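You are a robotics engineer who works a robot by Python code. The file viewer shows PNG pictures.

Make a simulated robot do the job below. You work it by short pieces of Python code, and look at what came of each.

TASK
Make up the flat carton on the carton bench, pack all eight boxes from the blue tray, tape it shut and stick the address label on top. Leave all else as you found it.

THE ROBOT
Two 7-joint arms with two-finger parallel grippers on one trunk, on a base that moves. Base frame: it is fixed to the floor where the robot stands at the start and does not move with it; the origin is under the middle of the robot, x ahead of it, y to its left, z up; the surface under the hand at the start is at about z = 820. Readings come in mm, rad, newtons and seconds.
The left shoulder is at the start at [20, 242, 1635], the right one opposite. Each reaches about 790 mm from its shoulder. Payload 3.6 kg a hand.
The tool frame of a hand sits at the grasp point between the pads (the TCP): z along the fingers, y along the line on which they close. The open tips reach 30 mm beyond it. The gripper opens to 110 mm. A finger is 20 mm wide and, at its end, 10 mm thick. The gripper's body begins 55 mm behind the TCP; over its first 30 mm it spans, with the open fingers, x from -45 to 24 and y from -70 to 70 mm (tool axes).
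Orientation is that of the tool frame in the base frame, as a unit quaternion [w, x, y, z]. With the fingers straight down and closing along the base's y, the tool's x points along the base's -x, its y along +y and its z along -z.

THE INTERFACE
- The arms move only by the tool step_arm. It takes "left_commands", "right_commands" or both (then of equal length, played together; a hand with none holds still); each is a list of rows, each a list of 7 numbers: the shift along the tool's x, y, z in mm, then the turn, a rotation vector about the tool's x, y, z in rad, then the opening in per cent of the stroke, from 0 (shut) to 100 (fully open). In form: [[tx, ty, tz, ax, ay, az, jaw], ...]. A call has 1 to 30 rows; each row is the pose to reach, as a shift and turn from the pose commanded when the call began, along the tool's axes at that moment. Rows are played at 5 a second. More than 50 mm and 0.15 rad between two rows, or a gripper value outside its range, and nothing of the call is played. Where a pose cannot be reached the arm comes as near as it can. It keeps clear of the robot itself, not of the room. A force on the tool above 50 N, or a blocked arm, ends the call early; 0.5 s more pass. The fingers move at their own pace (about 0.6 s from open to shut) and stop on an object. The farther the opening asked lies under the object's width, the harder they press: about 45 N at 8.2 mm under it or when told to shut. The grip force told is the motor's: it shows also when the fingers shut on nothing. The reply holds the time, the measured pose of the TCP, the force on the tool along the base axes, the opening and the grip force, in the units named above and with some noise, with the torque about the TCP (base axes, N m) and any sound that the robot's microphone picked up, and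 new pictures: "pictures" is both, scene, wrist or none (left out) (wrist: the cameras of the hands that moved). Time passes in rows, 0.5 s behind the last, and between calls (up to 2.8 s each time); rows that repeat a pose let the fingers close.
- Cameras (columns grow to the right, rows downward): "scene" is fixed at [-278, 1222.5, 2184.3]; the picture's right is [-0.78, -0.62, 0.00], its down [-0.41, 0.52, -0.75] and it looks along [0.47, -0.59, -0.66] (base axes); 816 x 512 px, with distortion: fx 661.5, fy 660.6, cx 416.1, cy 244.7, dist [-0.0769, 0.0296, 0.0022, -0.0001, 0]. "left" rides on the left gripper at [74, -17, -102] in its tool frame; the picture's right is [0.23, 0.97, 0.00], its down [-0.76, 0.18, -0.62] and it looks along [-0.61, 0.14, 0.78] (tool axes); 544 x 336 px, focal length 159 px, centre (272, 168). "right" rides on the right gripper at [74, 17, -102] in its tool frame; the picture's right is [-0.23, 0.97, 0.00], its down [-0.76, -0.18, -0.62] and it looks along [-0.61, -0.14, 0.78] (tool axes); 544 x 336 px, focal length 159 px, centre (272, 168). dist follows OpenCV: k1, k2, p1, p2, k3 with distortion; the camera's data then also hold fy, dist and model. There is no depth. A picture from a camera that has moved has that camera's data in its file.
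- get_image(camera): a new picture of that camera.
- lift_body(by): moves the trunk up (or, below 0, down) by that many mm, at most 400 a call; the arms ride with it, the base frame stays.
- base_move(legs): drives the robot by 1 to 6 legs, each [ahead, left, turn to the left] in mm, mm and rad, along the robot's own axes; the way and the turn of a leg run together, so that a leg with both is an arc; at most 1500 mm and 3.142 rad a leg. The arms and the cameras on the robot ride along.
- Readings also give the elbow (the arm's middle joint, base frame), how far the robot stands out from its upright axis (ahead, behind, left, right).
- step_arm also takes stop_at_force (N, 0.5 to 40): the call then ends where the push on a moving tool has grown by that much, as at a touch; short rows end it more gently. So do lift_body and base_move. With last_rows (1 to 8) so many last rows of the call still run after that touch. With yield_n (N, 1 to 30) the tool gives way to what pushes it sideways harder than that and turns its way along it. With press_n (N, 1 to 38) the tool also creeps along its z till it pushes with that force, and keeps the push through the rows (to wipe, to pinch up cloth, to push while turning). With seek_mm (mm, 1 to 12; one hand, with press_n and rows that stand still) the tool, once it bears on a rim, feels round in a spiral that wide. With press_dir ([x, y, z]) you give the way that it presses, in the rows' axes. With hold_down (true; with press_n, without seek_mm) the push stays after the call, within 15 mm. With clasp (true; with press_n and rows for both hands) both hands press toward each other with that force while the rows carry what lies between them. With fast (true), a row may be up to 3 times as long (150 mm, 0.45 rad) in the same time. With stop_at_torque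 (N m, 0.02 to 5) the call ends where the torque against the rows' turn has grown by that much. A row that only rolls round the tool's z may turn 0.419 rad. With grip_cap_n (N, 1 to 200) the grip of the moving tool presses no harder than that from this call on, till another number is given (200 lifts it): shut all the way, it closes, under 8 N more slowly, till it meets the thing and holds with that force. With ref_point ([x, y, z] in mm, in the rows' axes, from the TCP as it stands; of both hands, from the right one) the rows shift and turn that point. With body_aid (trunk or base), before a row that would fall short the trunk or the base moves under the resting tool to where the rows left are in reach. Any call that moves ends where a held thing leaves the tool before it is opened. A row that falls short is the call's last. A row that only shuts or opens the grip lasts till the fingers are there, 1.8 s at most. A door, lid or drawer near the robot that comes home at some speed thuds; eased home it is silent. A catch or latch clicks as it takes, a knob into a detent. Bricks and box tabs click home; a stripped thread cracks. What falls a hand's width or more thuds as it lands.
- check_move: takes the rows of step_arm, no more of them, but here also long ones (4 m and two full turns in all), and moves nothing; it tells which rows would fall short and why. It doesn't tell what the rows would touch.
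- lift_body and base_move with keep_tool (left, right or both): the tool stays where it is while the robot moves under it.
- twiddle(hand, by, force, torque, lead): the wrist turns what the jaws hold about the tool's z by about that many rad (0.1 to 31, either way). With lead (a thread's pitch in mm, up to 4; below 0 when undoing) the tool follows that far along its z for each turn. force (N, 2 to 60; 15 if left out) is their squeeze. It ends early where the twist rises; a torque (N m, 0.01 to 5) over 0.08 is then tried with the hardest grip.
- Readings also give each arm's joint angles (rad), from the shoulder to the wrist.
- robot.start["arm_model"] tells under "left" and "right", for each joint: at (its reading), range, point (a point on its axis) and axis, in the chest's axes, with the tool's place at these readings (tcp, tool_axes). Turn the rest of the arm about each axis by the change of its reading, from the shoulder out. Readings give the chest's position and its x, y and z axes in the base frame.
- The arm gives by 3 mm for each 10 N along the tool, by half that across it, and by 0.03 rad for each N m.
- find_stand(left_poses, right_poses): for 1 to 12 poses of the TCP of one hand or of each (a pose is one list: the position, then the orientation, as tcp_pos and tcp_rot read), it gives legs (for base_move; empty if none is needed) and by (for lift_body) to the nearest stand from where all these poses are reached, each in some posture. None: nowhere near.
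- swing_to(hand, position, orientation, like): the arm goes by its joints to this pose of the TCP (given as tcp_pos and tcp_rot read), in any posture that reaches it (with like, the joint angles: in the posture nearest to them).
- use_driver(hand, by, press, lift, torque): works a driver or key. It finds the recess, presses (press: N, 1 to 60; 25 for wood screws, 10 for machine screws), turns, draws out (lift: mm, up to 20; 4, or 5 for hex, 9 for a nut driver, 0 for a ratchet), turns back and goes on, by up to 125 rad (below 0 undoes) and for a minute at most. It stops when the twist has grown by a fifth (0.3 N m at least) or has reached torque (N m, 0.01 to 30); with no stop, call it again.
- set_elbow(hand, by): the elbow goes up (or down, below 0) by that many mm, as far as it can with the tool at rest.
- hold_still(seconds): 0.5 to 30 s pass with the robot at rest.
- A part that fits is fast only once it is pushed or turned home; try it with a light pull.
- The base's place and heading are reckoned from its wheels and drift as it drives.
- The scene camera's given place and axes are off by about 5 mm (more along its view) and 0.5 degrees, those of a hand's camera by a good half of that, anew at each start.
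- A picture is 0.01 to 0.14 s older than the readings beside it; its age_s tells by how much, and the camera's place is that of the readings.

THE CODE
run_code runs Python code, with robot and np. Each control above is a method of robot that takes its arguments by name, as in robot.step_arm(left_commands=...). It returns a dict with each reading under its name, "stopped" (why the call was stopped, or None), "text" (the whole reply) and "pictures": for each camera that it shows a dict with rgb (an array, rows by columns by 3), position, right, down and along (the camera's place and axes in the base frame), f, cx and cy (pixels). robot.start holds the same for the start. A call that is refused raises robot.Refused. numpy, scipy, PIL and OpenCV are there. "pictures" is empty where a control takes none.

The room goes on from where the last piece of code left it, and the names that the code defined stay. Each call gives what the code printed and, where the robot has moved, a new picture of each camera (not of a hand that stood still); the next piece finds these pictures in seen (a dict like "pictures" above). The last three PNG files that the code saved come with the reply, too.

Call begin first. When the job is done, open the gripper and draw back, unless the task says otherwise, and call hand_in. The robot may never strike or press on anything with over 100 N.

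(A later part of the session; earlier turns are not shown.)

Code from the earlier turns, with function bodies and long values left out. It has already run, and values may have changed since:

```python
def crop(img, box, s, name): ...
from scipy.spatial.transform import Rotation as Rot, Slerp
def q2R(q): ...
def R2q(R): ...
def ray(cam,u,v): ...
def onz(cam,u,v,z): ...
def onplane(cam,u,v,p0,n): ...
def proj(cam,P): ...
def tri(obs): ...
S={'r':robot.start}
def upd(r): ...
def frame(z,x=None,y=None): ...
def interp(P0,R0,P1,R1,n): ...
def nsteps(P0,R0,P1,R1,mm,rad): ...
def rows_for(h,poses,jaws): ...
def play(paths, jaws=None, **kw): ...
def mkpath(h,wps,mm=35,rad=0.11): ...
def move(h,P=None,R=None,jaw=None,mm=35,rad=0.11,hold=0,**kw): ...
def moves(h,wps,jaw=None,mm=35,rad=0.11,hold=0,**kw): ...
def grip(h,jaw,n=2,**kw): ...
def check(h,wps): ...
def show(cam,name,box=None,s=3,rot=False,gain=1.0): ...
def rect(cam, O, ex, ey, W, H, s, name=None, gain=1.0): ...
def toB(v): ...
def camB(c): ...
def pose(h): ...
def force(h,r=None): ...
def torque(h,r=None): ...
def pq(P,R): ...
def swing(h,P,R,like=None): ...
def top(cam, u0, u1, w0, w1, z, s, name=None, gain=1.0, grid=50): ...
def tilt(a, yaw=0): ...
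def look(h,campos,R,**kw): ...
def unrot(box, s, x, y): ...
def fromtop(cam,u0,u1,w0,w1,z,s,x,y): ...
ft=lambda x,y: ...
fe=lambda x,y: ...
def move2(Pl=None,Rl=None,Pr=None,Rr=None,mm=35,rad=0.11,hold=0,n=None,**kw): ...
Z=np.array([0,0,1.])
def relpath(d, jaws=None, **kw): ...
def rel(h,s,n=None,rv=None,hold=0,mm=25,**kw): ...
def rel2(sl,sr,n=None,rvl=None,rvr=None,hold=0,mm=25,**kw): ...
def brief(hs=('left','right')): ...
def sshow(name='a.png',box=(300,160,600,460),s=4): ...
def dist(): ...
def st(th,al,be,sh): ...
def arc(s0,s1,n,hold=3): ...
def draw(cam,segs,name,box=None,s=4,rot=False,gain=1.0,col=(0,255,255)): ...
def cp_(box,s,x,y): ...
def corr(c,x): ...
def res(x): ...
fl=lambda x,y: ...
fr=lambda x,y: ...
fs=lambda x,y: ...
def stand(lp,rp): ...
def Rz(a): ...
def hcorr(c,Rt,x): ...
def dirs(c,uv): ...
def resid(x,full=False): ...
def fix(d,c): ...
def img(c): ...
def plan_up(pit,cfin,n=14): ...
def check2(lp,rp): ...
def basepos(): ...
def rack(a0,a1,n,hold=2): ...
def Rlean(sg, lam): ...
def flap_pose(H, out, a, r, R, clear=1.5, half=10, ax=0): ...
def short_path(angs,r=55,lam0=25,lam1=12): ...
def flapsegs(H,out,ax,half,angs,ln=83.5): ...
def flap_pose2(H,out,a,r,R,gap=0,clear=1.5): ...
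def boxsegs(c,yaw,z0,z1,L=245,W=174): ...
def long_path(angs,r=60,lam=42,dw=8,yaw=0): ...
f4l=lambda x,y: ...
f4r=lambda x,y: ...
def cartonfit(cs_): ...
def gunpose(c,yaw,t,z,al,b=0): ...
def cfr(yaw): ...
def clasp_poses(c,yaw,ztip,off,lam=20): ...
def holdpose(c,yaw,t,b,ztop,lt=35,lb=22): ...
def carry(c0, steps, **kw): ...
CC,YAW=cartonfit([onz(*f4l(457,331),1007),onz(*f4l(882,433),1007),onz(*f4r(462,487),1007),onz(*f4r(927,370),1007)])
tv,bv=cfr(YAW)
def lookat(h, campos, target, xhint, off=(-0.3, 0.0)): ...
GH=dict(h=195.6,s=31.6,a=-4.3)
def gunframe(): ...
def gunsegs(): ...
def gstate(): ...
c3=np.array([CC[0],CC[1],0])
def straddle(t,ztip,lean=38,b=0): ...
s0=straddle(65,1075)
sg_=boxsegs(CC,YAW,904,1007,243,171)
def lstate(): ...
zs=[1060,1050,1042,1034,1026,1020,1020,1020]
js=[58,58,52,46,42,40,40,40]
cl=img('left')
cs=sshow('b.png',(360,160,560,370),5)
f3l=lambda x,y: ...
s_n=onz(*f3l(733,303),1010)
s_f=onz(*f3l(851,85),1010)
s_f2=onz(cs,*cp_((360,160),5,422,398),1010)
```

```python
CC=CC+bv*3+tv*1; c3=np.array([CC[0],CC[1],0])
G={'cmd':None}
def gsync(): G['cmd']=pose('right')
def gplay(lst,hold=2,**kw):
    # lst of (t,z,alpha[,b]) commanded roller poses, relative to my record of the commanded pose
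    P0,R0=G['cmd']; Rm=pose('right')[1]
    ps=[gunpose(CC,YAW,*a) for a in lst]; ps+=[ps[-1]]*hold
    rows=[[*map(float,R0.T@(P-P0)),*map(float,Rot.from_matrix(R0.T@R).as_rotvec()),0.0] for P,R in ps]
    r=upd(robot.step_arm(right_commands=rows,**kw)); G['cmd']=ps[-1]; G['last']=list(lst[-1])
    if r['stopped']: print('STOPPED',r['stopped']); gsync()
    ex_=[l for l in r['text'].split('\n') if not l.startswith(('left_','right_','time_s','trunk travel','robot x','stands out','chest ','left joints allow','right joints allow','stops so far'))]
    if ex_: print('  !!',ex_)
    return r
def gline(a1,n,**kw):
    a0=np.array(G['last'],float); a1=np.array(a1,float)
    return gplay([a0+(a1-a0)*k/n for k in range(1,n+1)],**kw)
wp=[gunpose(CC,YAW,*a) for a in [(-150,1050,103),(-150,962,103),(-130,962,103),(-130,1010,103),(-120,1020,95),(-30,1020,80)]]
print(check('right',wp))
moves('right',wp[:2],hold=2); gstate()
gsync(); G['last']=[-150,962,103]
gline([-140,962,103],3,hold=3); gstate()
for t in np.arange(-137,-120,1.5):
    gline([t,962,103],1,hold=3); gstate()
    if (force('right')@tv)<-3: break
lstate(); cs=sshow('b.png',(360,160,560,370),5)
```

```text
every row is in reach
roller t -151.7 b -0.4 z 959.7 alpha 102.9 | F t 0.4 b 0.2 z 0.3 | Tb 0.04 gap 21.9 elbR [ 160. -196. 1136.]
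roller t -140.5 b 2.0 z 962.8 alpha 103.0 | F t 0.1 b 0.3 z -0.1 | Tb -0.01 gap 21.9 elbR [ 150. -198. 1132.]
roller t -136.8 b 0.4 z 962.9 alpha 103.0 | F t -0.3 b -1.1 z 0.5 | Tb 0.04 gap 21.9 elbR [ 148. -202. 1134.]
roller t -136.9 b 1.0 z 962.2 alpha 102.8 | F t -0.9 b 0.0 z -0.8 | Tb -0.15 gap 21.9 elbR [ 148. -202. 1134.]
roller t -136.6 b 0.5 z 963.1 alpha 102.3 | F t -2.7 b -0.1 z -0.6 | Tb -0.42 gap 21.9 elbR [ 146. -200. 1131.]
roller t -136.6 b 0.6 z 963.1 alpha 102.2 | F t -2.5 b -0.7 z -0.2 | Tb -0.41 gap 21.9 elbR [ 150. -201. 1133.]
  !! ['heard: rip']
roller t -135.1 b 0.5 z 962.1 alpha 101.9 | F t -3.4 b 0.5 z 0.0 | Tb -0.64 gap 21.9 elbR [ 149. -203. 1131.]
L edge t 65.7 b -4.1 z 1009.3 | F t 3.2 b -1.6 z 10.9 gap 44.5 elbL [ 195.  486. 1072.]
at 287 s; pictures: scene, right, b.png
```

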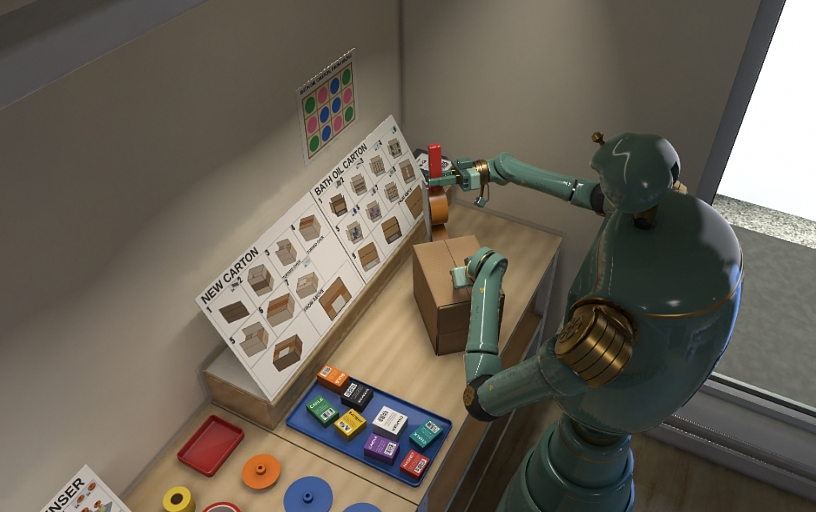

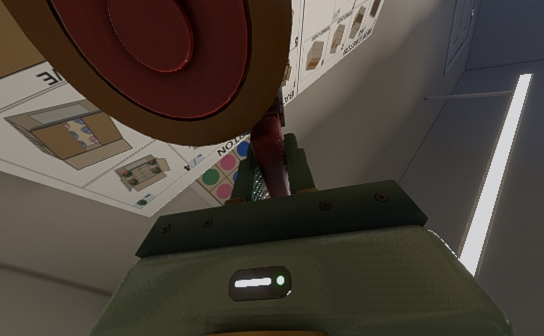

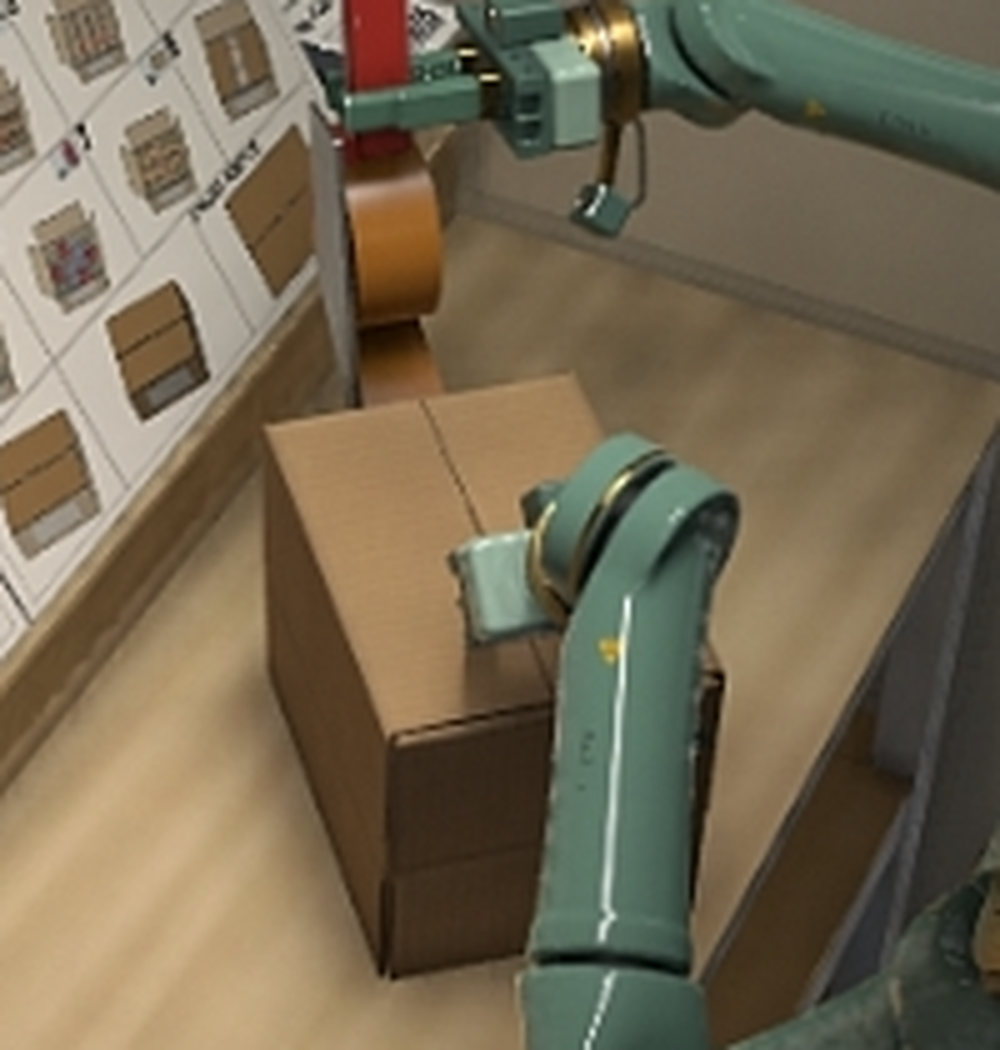

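```python
print(G['last'])
for z in (968,976,984,992):
    gline([G['last'][0],z,103],2,hold=3); gstate()
lstate(); cs=sshow('b.png',(360,160,560,370),5)
```

```text
[np.float64(-131.0), np.float64(962.0), np.float64(103.0)]
roller t -136.5 b 1.2 z 968.1 alpha 101.8 | F t -4.7 b -0.2 z -0.9 | Tb -0.74 gap 21.9 elbR [ 144. -202. 1134.]
  !! ['heard: rip']
roller t -136.6 b -0.7 z 976.0 alpha 101.7 | F t -3.9 b -0.4 z -0.4 | Tb -0.71 gap 21.9 elbR [ 145. -209. 1139.]
roller t -135.2 b 0.4 z 984.4 alpha 101.7 | F t -5.3 b -0.9 z -0.8 | Tb -0.77 gap 21.9 elbR [ 149. -210. 1146.]
roller t -136.0 b 2.4 z 993.1 alpha 101.8 | F t -4.0 b -0.4 z -0.7 | Tb -0.67 gap 21.9 elbR [ 153. -214. 1148.]
L edge t 65.7 b -4.1 z 1009.3 | F t 2.6 b 0.1 z 11.0 gap 44.5 elbL [ 195.  486. 1072.]
at 291 s; pictures: scene, right, b.png
```

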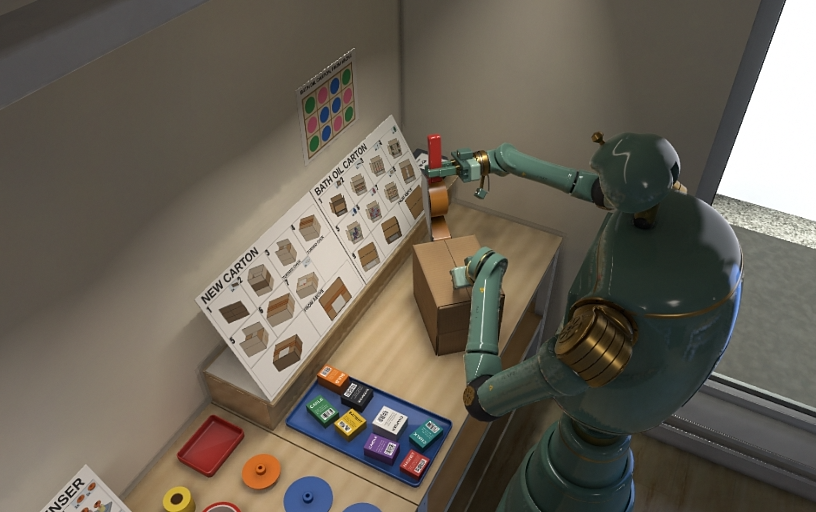

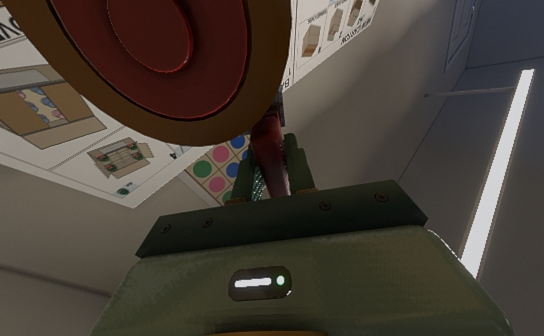

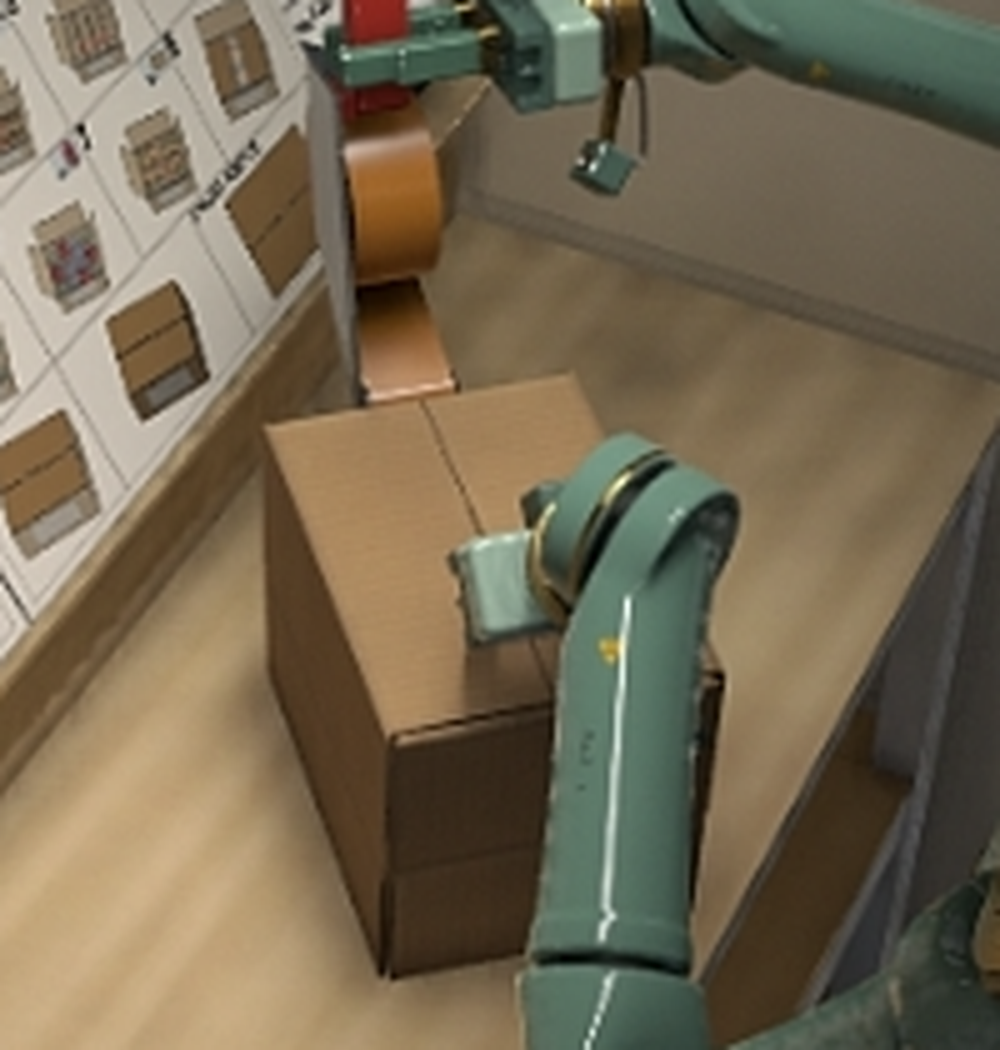

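```python
for a in [(-131,1002,103),(-130,1009,102),(-127.5,1013.5,100),(-122.5,1017.3,98),(-116,1019.8,95),(-108,1020,92)]:
    gline(a,2,hold=3); gstate()
lstate(); cs=sshow('b.png',(360,160,560,370),5)
cl=img('left'); show(cl,'a.png',(180,60,380,200),6,rot=True,gain=1.3)
```

```text
roller t -136.1 b 0.7 z 1002.5 alpha 101.9 | F t -3.6 b -0.5 z 1.0 | Tb -0.60 gap 21.9 elbR [ 150. -215. 1153.]
  !! ['heard: rip']
roller t -131.1 b 0.5 z 1011.9 alpha 101.8 | F t -2.0 b 0.6 z 2.0 | Tb -0.12 gap 21.9 elbR [ 148. -221. 1156.]
  !! ['heard: rip']
roller t -128.0 b 0.2 z 1016.1 alpha 99.9 | F t 0.3 b 0.1 z 0.2 | Tb 0.01 gap 21.9 elbR [ 143. -229. 1160.]
roller t -121.9 b 1.2 z 1019.9 alpha 98.2 | F t 0.1 b 0.3 z 0.5 | Tb 0.06 gap 21.9 elbR [ 140. -233. 1168.]
roller t -116.9 b 1.1 z 1020.5 alpha 94.9 | F t 0.3 b -0.1 z 0.5 | Tb 0.05 gap 21.9 elbR [ 132. -241. 1172.]
roller t -105.8 b 1.8 z 1021.3 alpha 92.2 | F t -0.3 b 0.1 z -0.6 | Tb 0.05 gap 21.9 elbR [ 130. -246. 1179.]
L edge t 65.7 b -4.1 z 1009.3 | F t 0.5 b -0.1 z 11.5 gap 44.5 elbL [ 194.  486. 1073.]
at 298 s; pictures: scene, right, b.png, a.png
```

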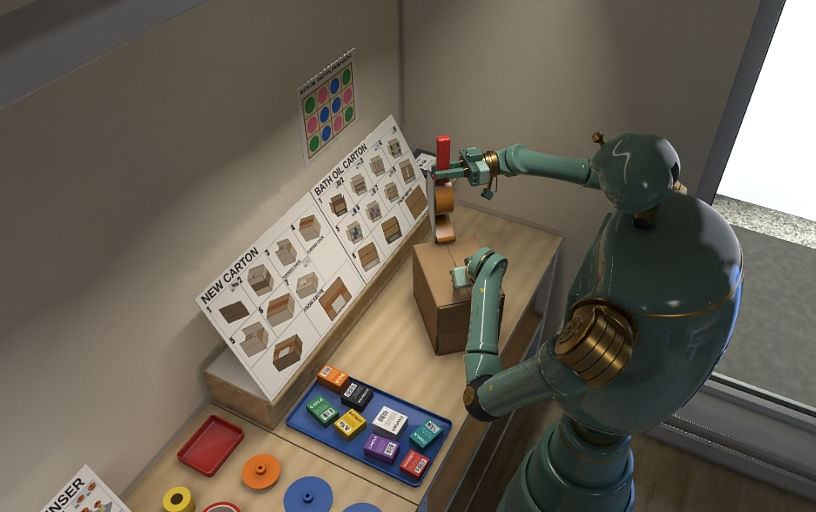

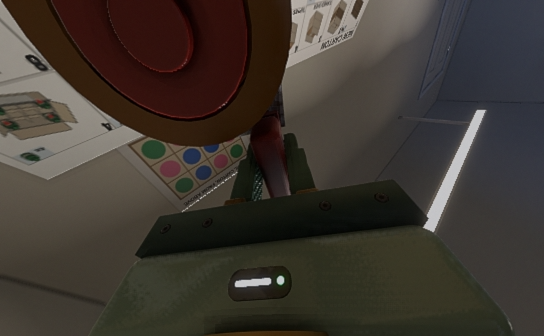

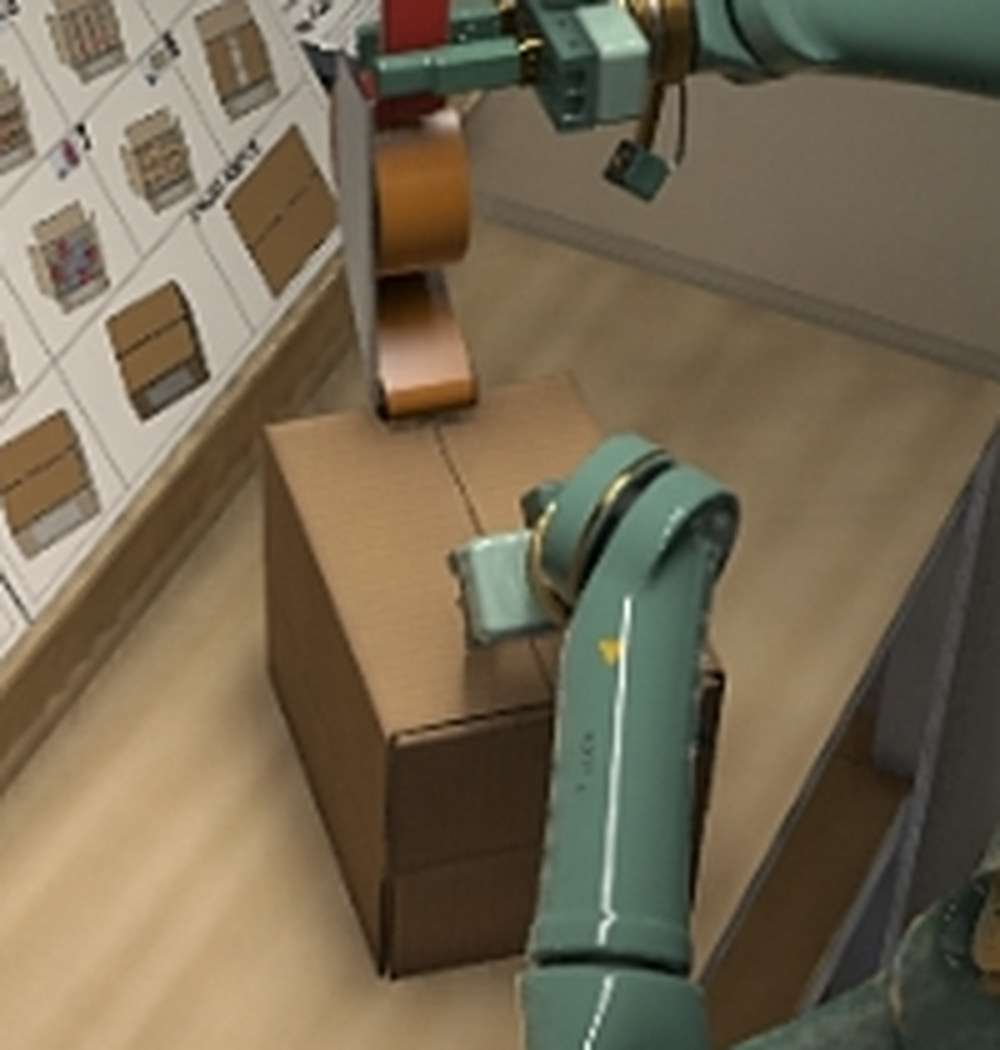

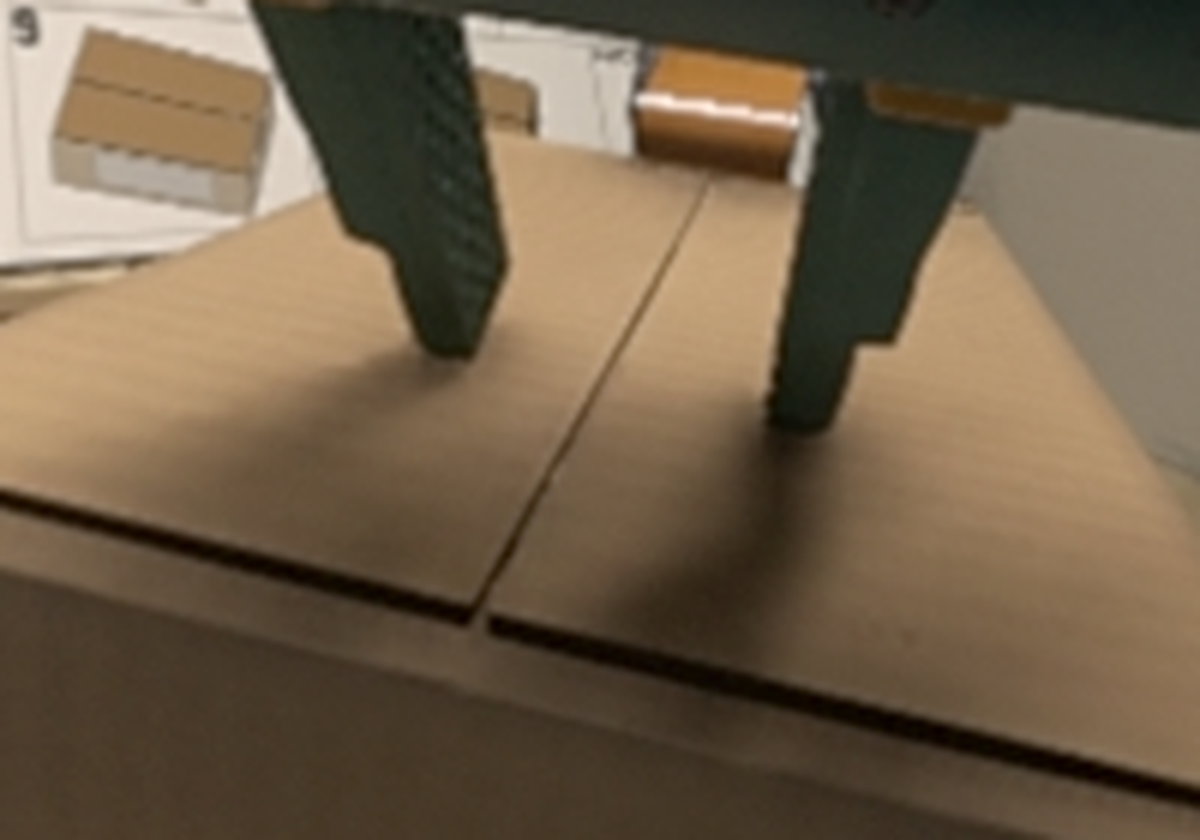

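```python
def gF():
    tv,bv=cfr(YAW); F=force('right')+Z*3.9; return np.array([F@tv,F@bv,F[2]])
gline((-118,1020,92),2,hold=2)
for i in range(8):
    a=list(G['last']); a[1]-=1.0; gline(a,1,hold=3); gstate()
    if gF()[2]>3.5: break
def groll(t1,al1,step=10,N=5,k=0.35):
    a0=np.array(G['last']); n=int(np.ceil(abs(t1-a0[0])/step))
    for i in range(1,n+1):
        dz=np.clip((gF()[2]-N)*k,-1.2,1.2)
        gline((a0[0]+(t1-a0[0])*i/n,G['last'][1]+dz,a0[2]+(al1-a0[2])*i/n),2,hold=3); print('%.1f'%G['last'][1],end=' '); gstate()
groll(-70,78,step=8)
lstate(); cs=sshow('b.png',(360,160,560,370),5)
```

```text
roller t -118.3 b 1.8 z 1021.7 alpha 91.8 | F t -0.1 b 0.6 z -0.9 | Tb 0.08 gap 21.9 elbR [ 135. -239. 1174.]
roller t -117.0 b 2.3 z 1020.1 alpha 92.0 | F t -0.2 b 0.2 z 3.2 | Tb 0.07 gap 21.9 elbR [ 134. -243. 1173.]
roller t -117.5 b 2.1 z 1019.9 alpha 91.9 | F t -1.3 b -0.3 z 6.7 | Tb 0.11 gap 21.9 elbR [ 134. -238. 1170.]
1017.6 roller t -107.8 b 1.7 z 1019.9 alpha 89.9 | F t 0.1 b 0.4 z 5.8 | Tb 0.22 gap 21.9 elbR [ 132. -247. 1176.]
1017.9 roller t -101.1 b 1.2 z 1020.6 alpha 87.3 | F t -0.8 b 1.4 z 4.5 | Tb 0.12 gap 21.9 elbR [ 127. -254. 1186.]
  !! ['heard: rip']
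1017.7 roller t -93.9 b 1.0 z 1019.4 alpha 84.9 | F t -0.3 b 0.9 z 3.4 | Tb 0.09 gap 21.9 elbR [ 128. -263. 1207.]
1017.1 roller t -83.0 b 1.6 z 1019.4 alpha 83.0 | F t -0.4 b 0.1 z 3.9 | Tb 0.23 gap 21.9 elbR [ 137. -281. 1255.]
  !! ['heard: rip']
1016.8 roller t -77.2 b 0.1 z 1018.9 alpha 80.1 | F t -0.7 b -0.1 z 6.6 | Tb -0.02 gap 21.9 elbR [ 139. -277. 1270.]
1017.3 roller t -71.5 b 1.1 z 1018.9 alpha 77.6 | F t -0.1 b -0.8 z 7.9 | Tb -0.08 gap 21.9 elbR [ 143. -278. 1272.]
L edge t 65.6 b -4.0 z 1009.4 | F t 0.1 b 0.0 z 10.3 gap 44.6 elbL [ 194.  486. 1073.]
at 308 s; pictures: scene, right, b.png
```

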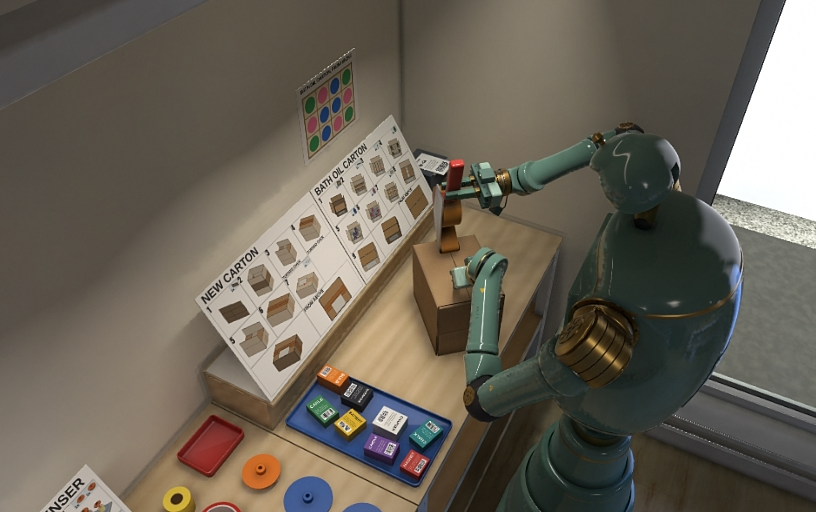

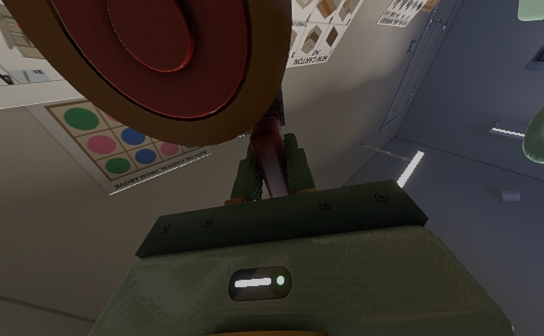

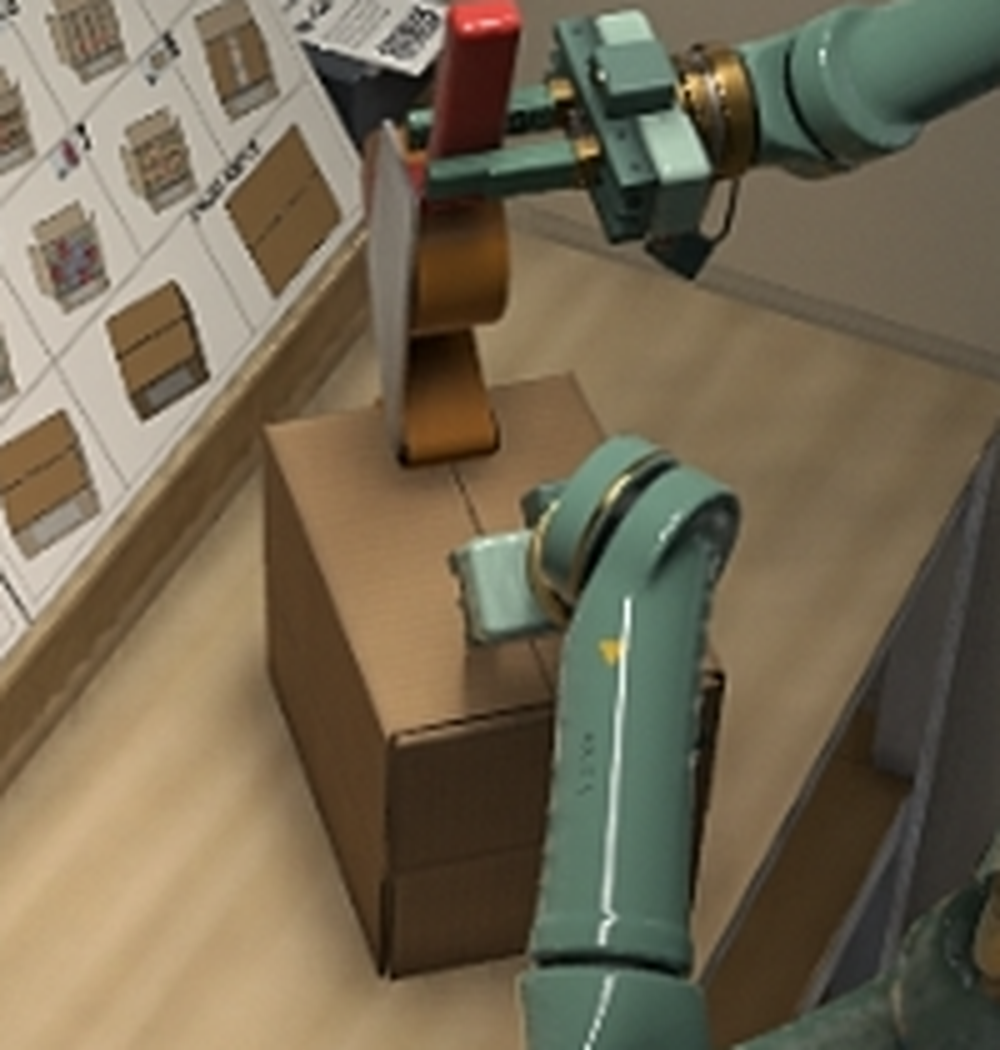

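```python
groll(15,80,step=10,N=6)
lstate(); cs=sshow('b.png',(360,160,560,370),5)
```

```text
!! ['heard: rip']
1018.0 roller t -60.3 b 1.8 z 1021.0 alpha 78.0 | F t -0.5 b -0.4 z 4.7 | Tb -0.02 gap 21.9 elbR [ 146. -277. 1275.]
1017.5 roller t -50.6 b 2.9 z 1019.7 alpha 78.3 | F t -0.8 b -0.0 z 5.8 | Tb -0.03 gap 21.9 elbR [ 145. -278. 1280.]
1017.5 roller t -42.1 b 0.4 z 1020.6 alpha 78.3 | F t -1.1 b 0.3 z 4.3 | Tb 0.02 gap 21.9 elbR [ 148. -277. 1279.]
  !! ['heard: rip']
1016.9 roller t -32.0 b 2.2 z 1020.3 alpha 78.8 | F t -0.0 b -0.4 z 4.1 | Tb -0.01 gap 21.9 elbR [ 152. -276. 1280.]
1016.2 roller t -25.2 b 3.6 z 1020.1 alpha 78.8 | F t -0.1 b -0.8 z 3.2 | Tb 0.03 gap 21.9 elbR [ 152. -275. 1278.]
  !! ['heard: rip']
1015.2 roller t -16.1 b 2.3 z 1019.5 alpha 78.7 | F t -0.4 b 0.6 z 9.4 | Tb -0.16 gap 21.9 elbR [ 155. -273. 1281.]
1016.4 roller t -4.8 b 1.2 z 1020.4 alpha 79.1 | F t 0.1 b -0.7 z 3.2 | Tb 0.01 gap 21.9 elbR [ 158. -275. 1281.]
  !! ['heard: rip']
1015.4 roller t 3.1 b 1.7 z 1020.3 alpha 79.1 | F t -0.7 b -0.5 z 10.7 | Tb -0.17 gap 21.9 elbR [ 160. -271. 1280.]
1016.6 roller t 11.2 b 2.7 z 1020.3 alpha 79.3 | F t -0.7 b 0.2 z 9.2 | Tb -0.16 gap 21.9 elbR [ 163. -271. 1276.]
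L edge t 65.6 b -4.1 z 1009.4 | F t 0.2 b -0.0 z 9.5 gap 44.6 elbL [ 194.  486. 1073.]
at 318 s; pictures: scene, right, b.png
```

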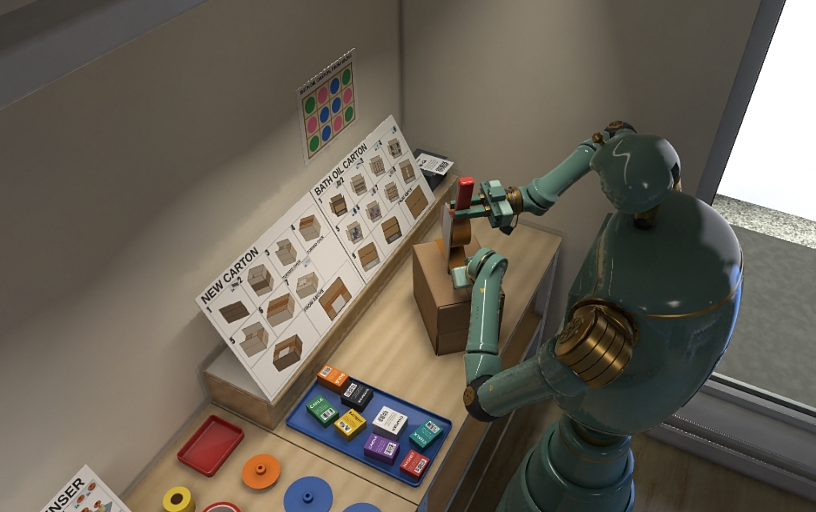

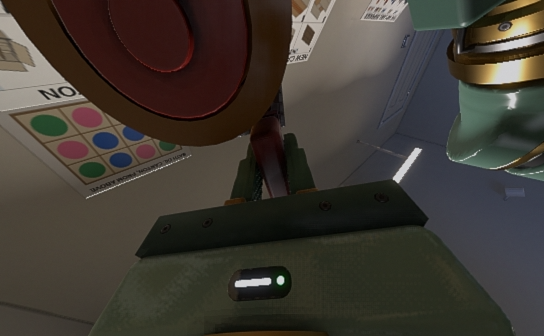

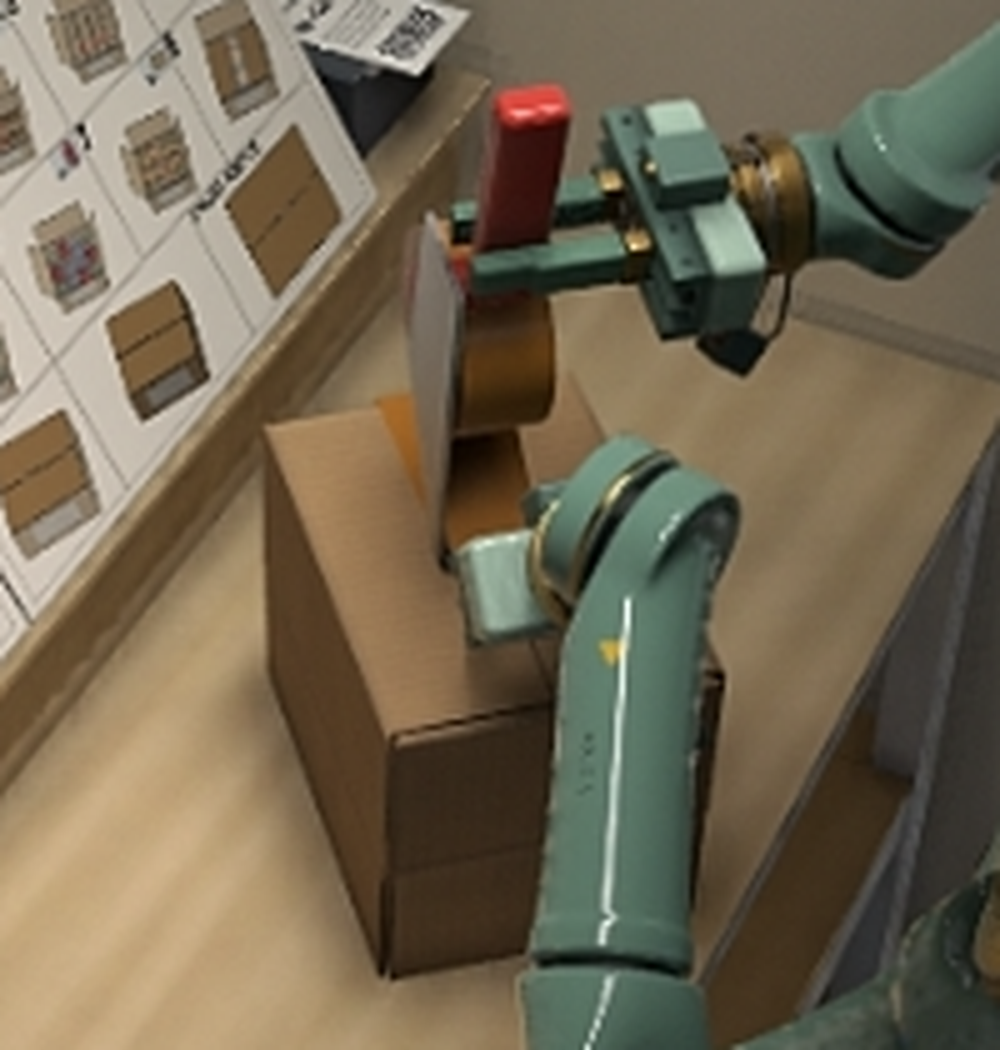

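```python
rel('left',[0,0,10],n=4,hold=2); lstate(); gstate()
cl=img('left'); show(cl,'a.png',(100,20,460,200),4,rot=True,gain=1.3)
hp=holdpose(CC,YAW,40,64,1009)
w1=(pose('left')[0]+Z*40+tv*25,None); w2=(hp[0]+Z*60+bv*40+tv*30,hp[1])
print(check('left',[(w1[0],pose('left')[1]),w2,hp]))
A2=[(60,1020,70),(118,1020,38),(135,1005,36),(135,945,36),(135,945,60)]
print(check('right',[gunpose(CC,YAW,*a) for a in A2]))
print(stand([hp],[gunpose(CC,YAW,*a) for a in A2]),basepos())
```

```text
L edge t 64.4 b -4.2 z 1013.6 | F t -0.6 b 0.3 z 0.1 gap 44.4 elbL [ 193.  482. 1072.]
roller t 12.1 b 2.8 z 1020.2 alpha 79.6 | F t -0.9 b 0.2 z 7.1 | Tb -0.07 gap 21.9 elbR [ 163. -271. 1276.]
every row is in reach
right hand would fall short: row 2, 3, 4, 5 (row 2: joint 4 at its end (1 is at the shoulder); short by 167.0 mm and 0.559 rad; the last pose is in reach with the trunk moved by 50.0 mm; with body_aid the robot looks for a place from which the rows are in reach)
legs: [[-150.0, 0.0, 0.0], [0.0, 0.0, -0.262]]
by: -200.0 (array([-18.3, 246.8]), 0.005, array([   0.,  246., 1330.]))
at 320 s; pictures: scene, left, a.png
```

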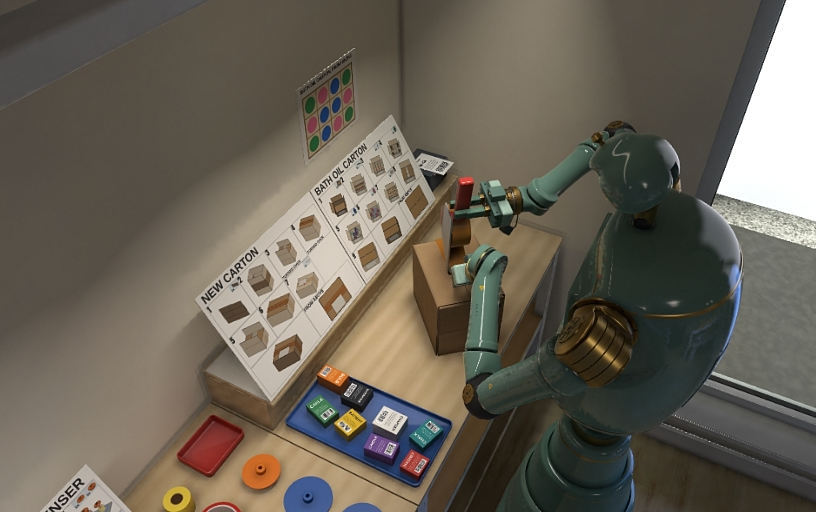

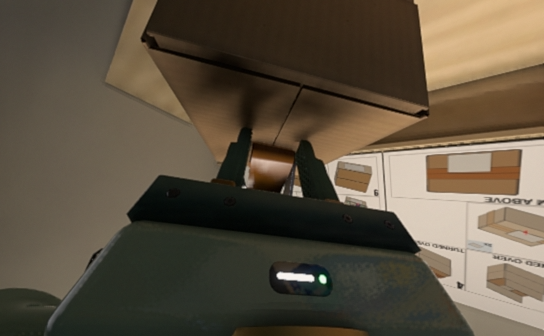

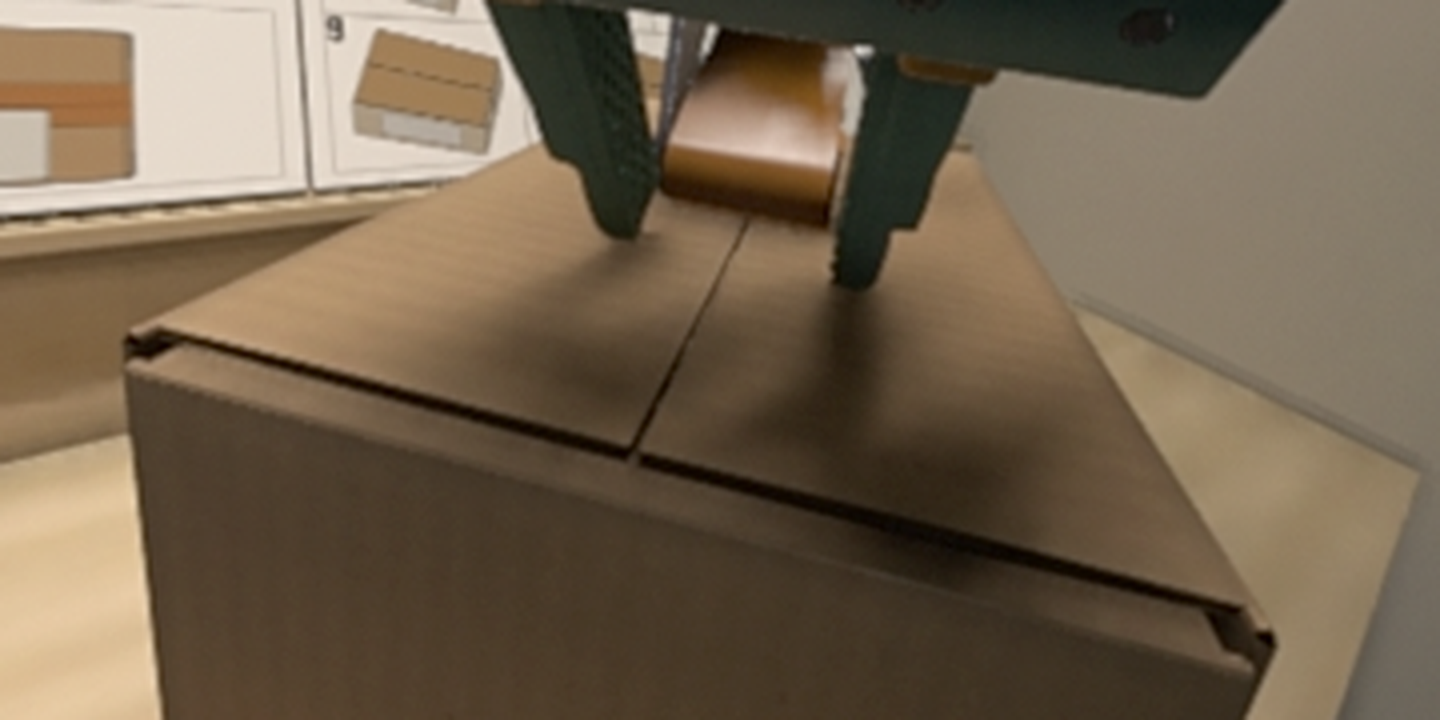

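```python
moves('left',[w1,w2],jaw=2); brief('left')
gline((15,1023.5,80),3,hold=2); gstate()
r=upd(robot.base_move(legs=[[-100,0,0],[0,0,-0.3]],keep_tool='both')); brief(); print(basepos()); gstate()
print(check('right',[gunpose(CC,YAW,*a) for a in A2])); print(check('left',[hp]))
cs=sshow('b.png',(360,160,560,370),5); cl=img('left'); show(cl,'a.png',(0,0,544,200),3,rot=True,gain=1.3)
```

```text
left [ 463.9  246.4 1099.1] z [ 0.14 -0.62 -0.78] x [ 0.82  0.51 -0.26] F [ 0.2 -0.1  0.4] T [-0.03  0.02 -0.02] gap 1.7 gf 0.0 elb [ 263.  570. 1148.]
    ['stops so far: 2']
roller t 15.1 b 2.3 z 1024.5 alpha 79.8 | F t 0.1 b 0.6 z -1.4 | Tb 0.16 gap 21.9 elbR [ 166. -272. 1281.]
left [ 464.7  245.3 1099.6] z [ 0.13 -0.62 -0.78] x [ 0.82  0.51 -0.27] F [-0.7  0.7 -0.8] T [-0.04 -0.   -0.01] gap 1.7 gf 0.0 elb [ 243.  560. 1167.]
right [ 423.4  115.6 1224.2] z [ 0.74  0.67 -0.  ] x [ 0.12 -0.13 -0.98] F [-0.1 -0.2 -4.7] T [ 0.09  0.12 -0.02] gap 21.9 gf 44.6 elb [  68. -207. 1252.]
    ['stops so far: 2']
(array([-118.3,  246.2]), -0.293, array([ -99.,  240., 1330.]))
roller t 13.3 b 0.1 z 1024.7 alpha 79.8 | F t -0.0 b -0.2 z -0.8 | Tb 0.15 gap 21.9 elbR [  68. -207. 1252.]
every row is in reach
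every row is in reach
at 331 s; pictures: scene, right, left, b.png, a.png
```

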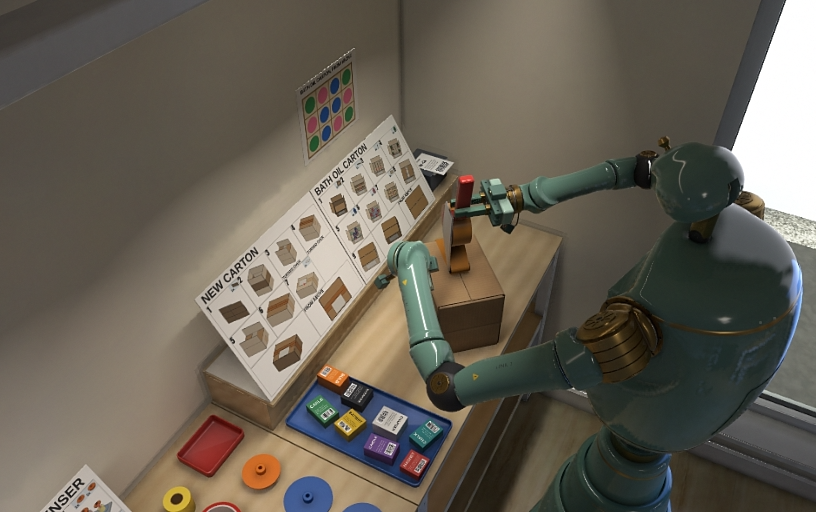

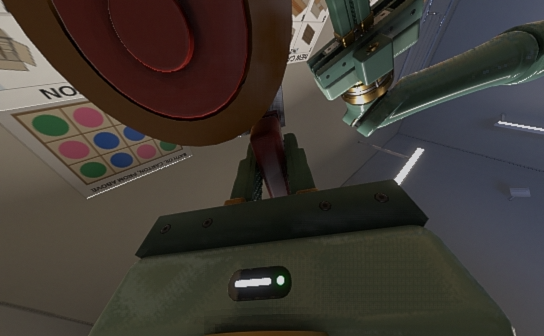

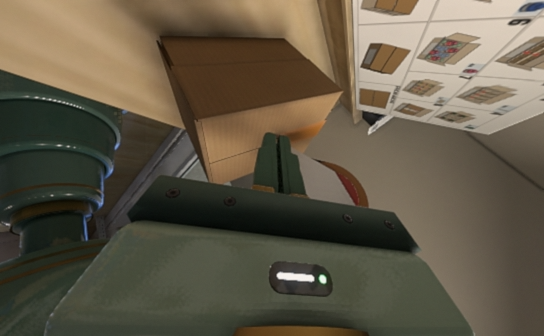

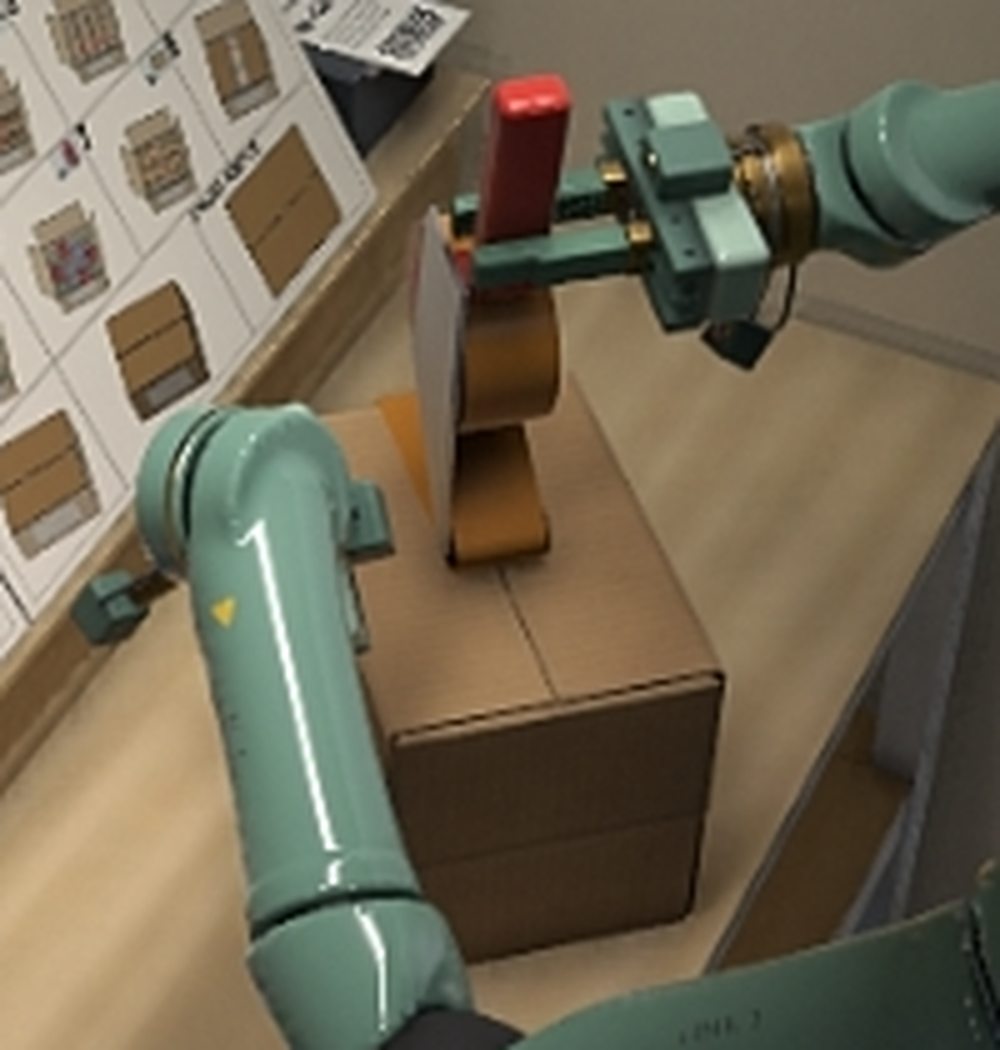

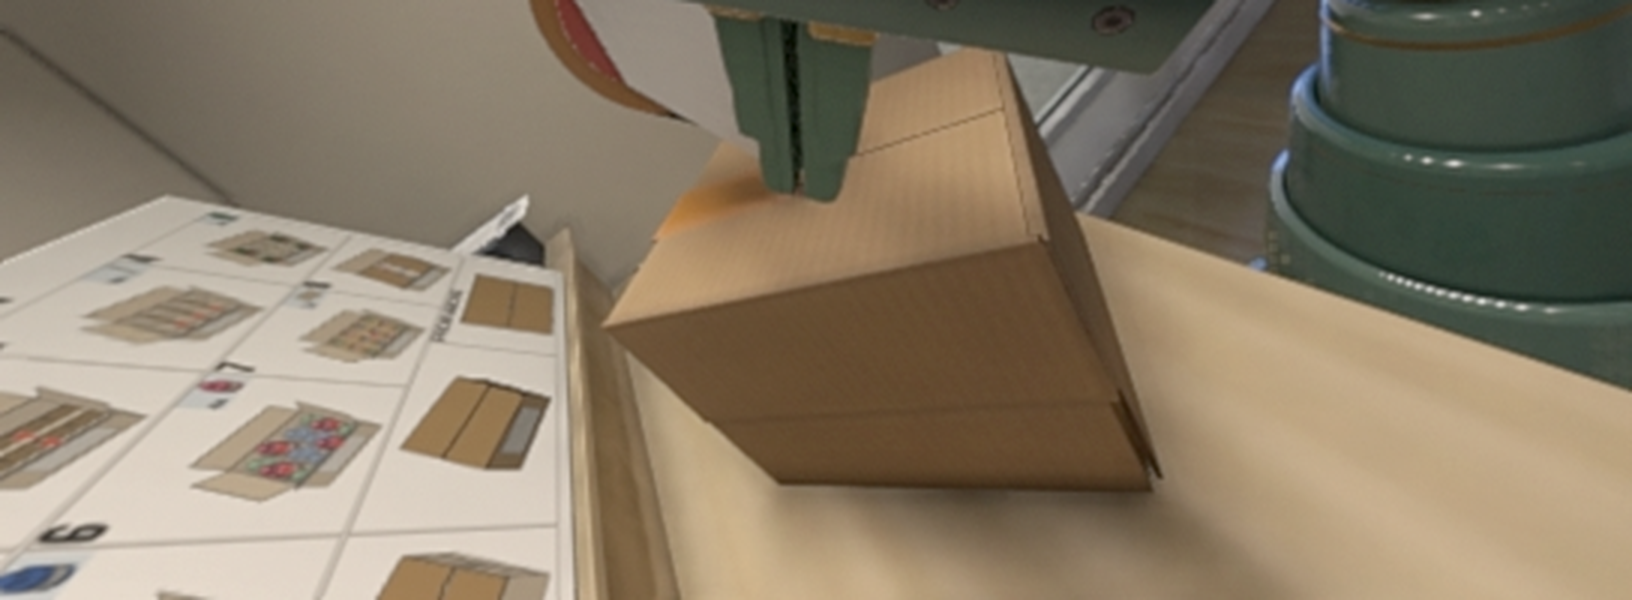

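```python
for nm,q in (('far-left',onz(*f3l(603,326),1008)),('near-left',onz(*f3l(1043,241),1008)),('seam near',onz(*f3l(1000,108),1009))): print(nm,((q-c3)@tv).round(1),((q-c3)@bv).round(1))
hp=holdpose(CC,YAW,30,63,1009)
move('left',hp[0]+Z*12,hp[1],mm=20)
for i in range(12):
    rel('left',[0,0,-3 if force('left')[2]<1.5 else -1.5],n=1,hold=3)
    if force('left')[2]>9: break
brief('left'); gstate()
cs=sshow('b.png',(360,160,560,370),5); cl=img('left'); show(cl,'a.png',(0,0,544,200),3,rot=True,gain=1.3)
```

```text
far-left -117.7 89.6
near-left 119.0 88.1
seam near 113.1 -0.2
left [ 457.7  188.4 1038.1] z [ 0.14 -0.62 -0.77] x [ 0.82  0.51 -0.26] F [-0.6  0.1  9.3] T [-0.09 -0.04  0.02] gap 1.0 gf 0.1 elb [ 238.  515. 1140.]
    ['stops so far: 2']
roller t 14.8 b -0.6 z 1024.0 alpha 79.9 | F t -0.3 b 0.9 z 0.2 | Tb 0.13 gap 21.9 elbR [  67. -207. 1252.]
at 340 s; pictures: scene, left, b.png, a.png
```

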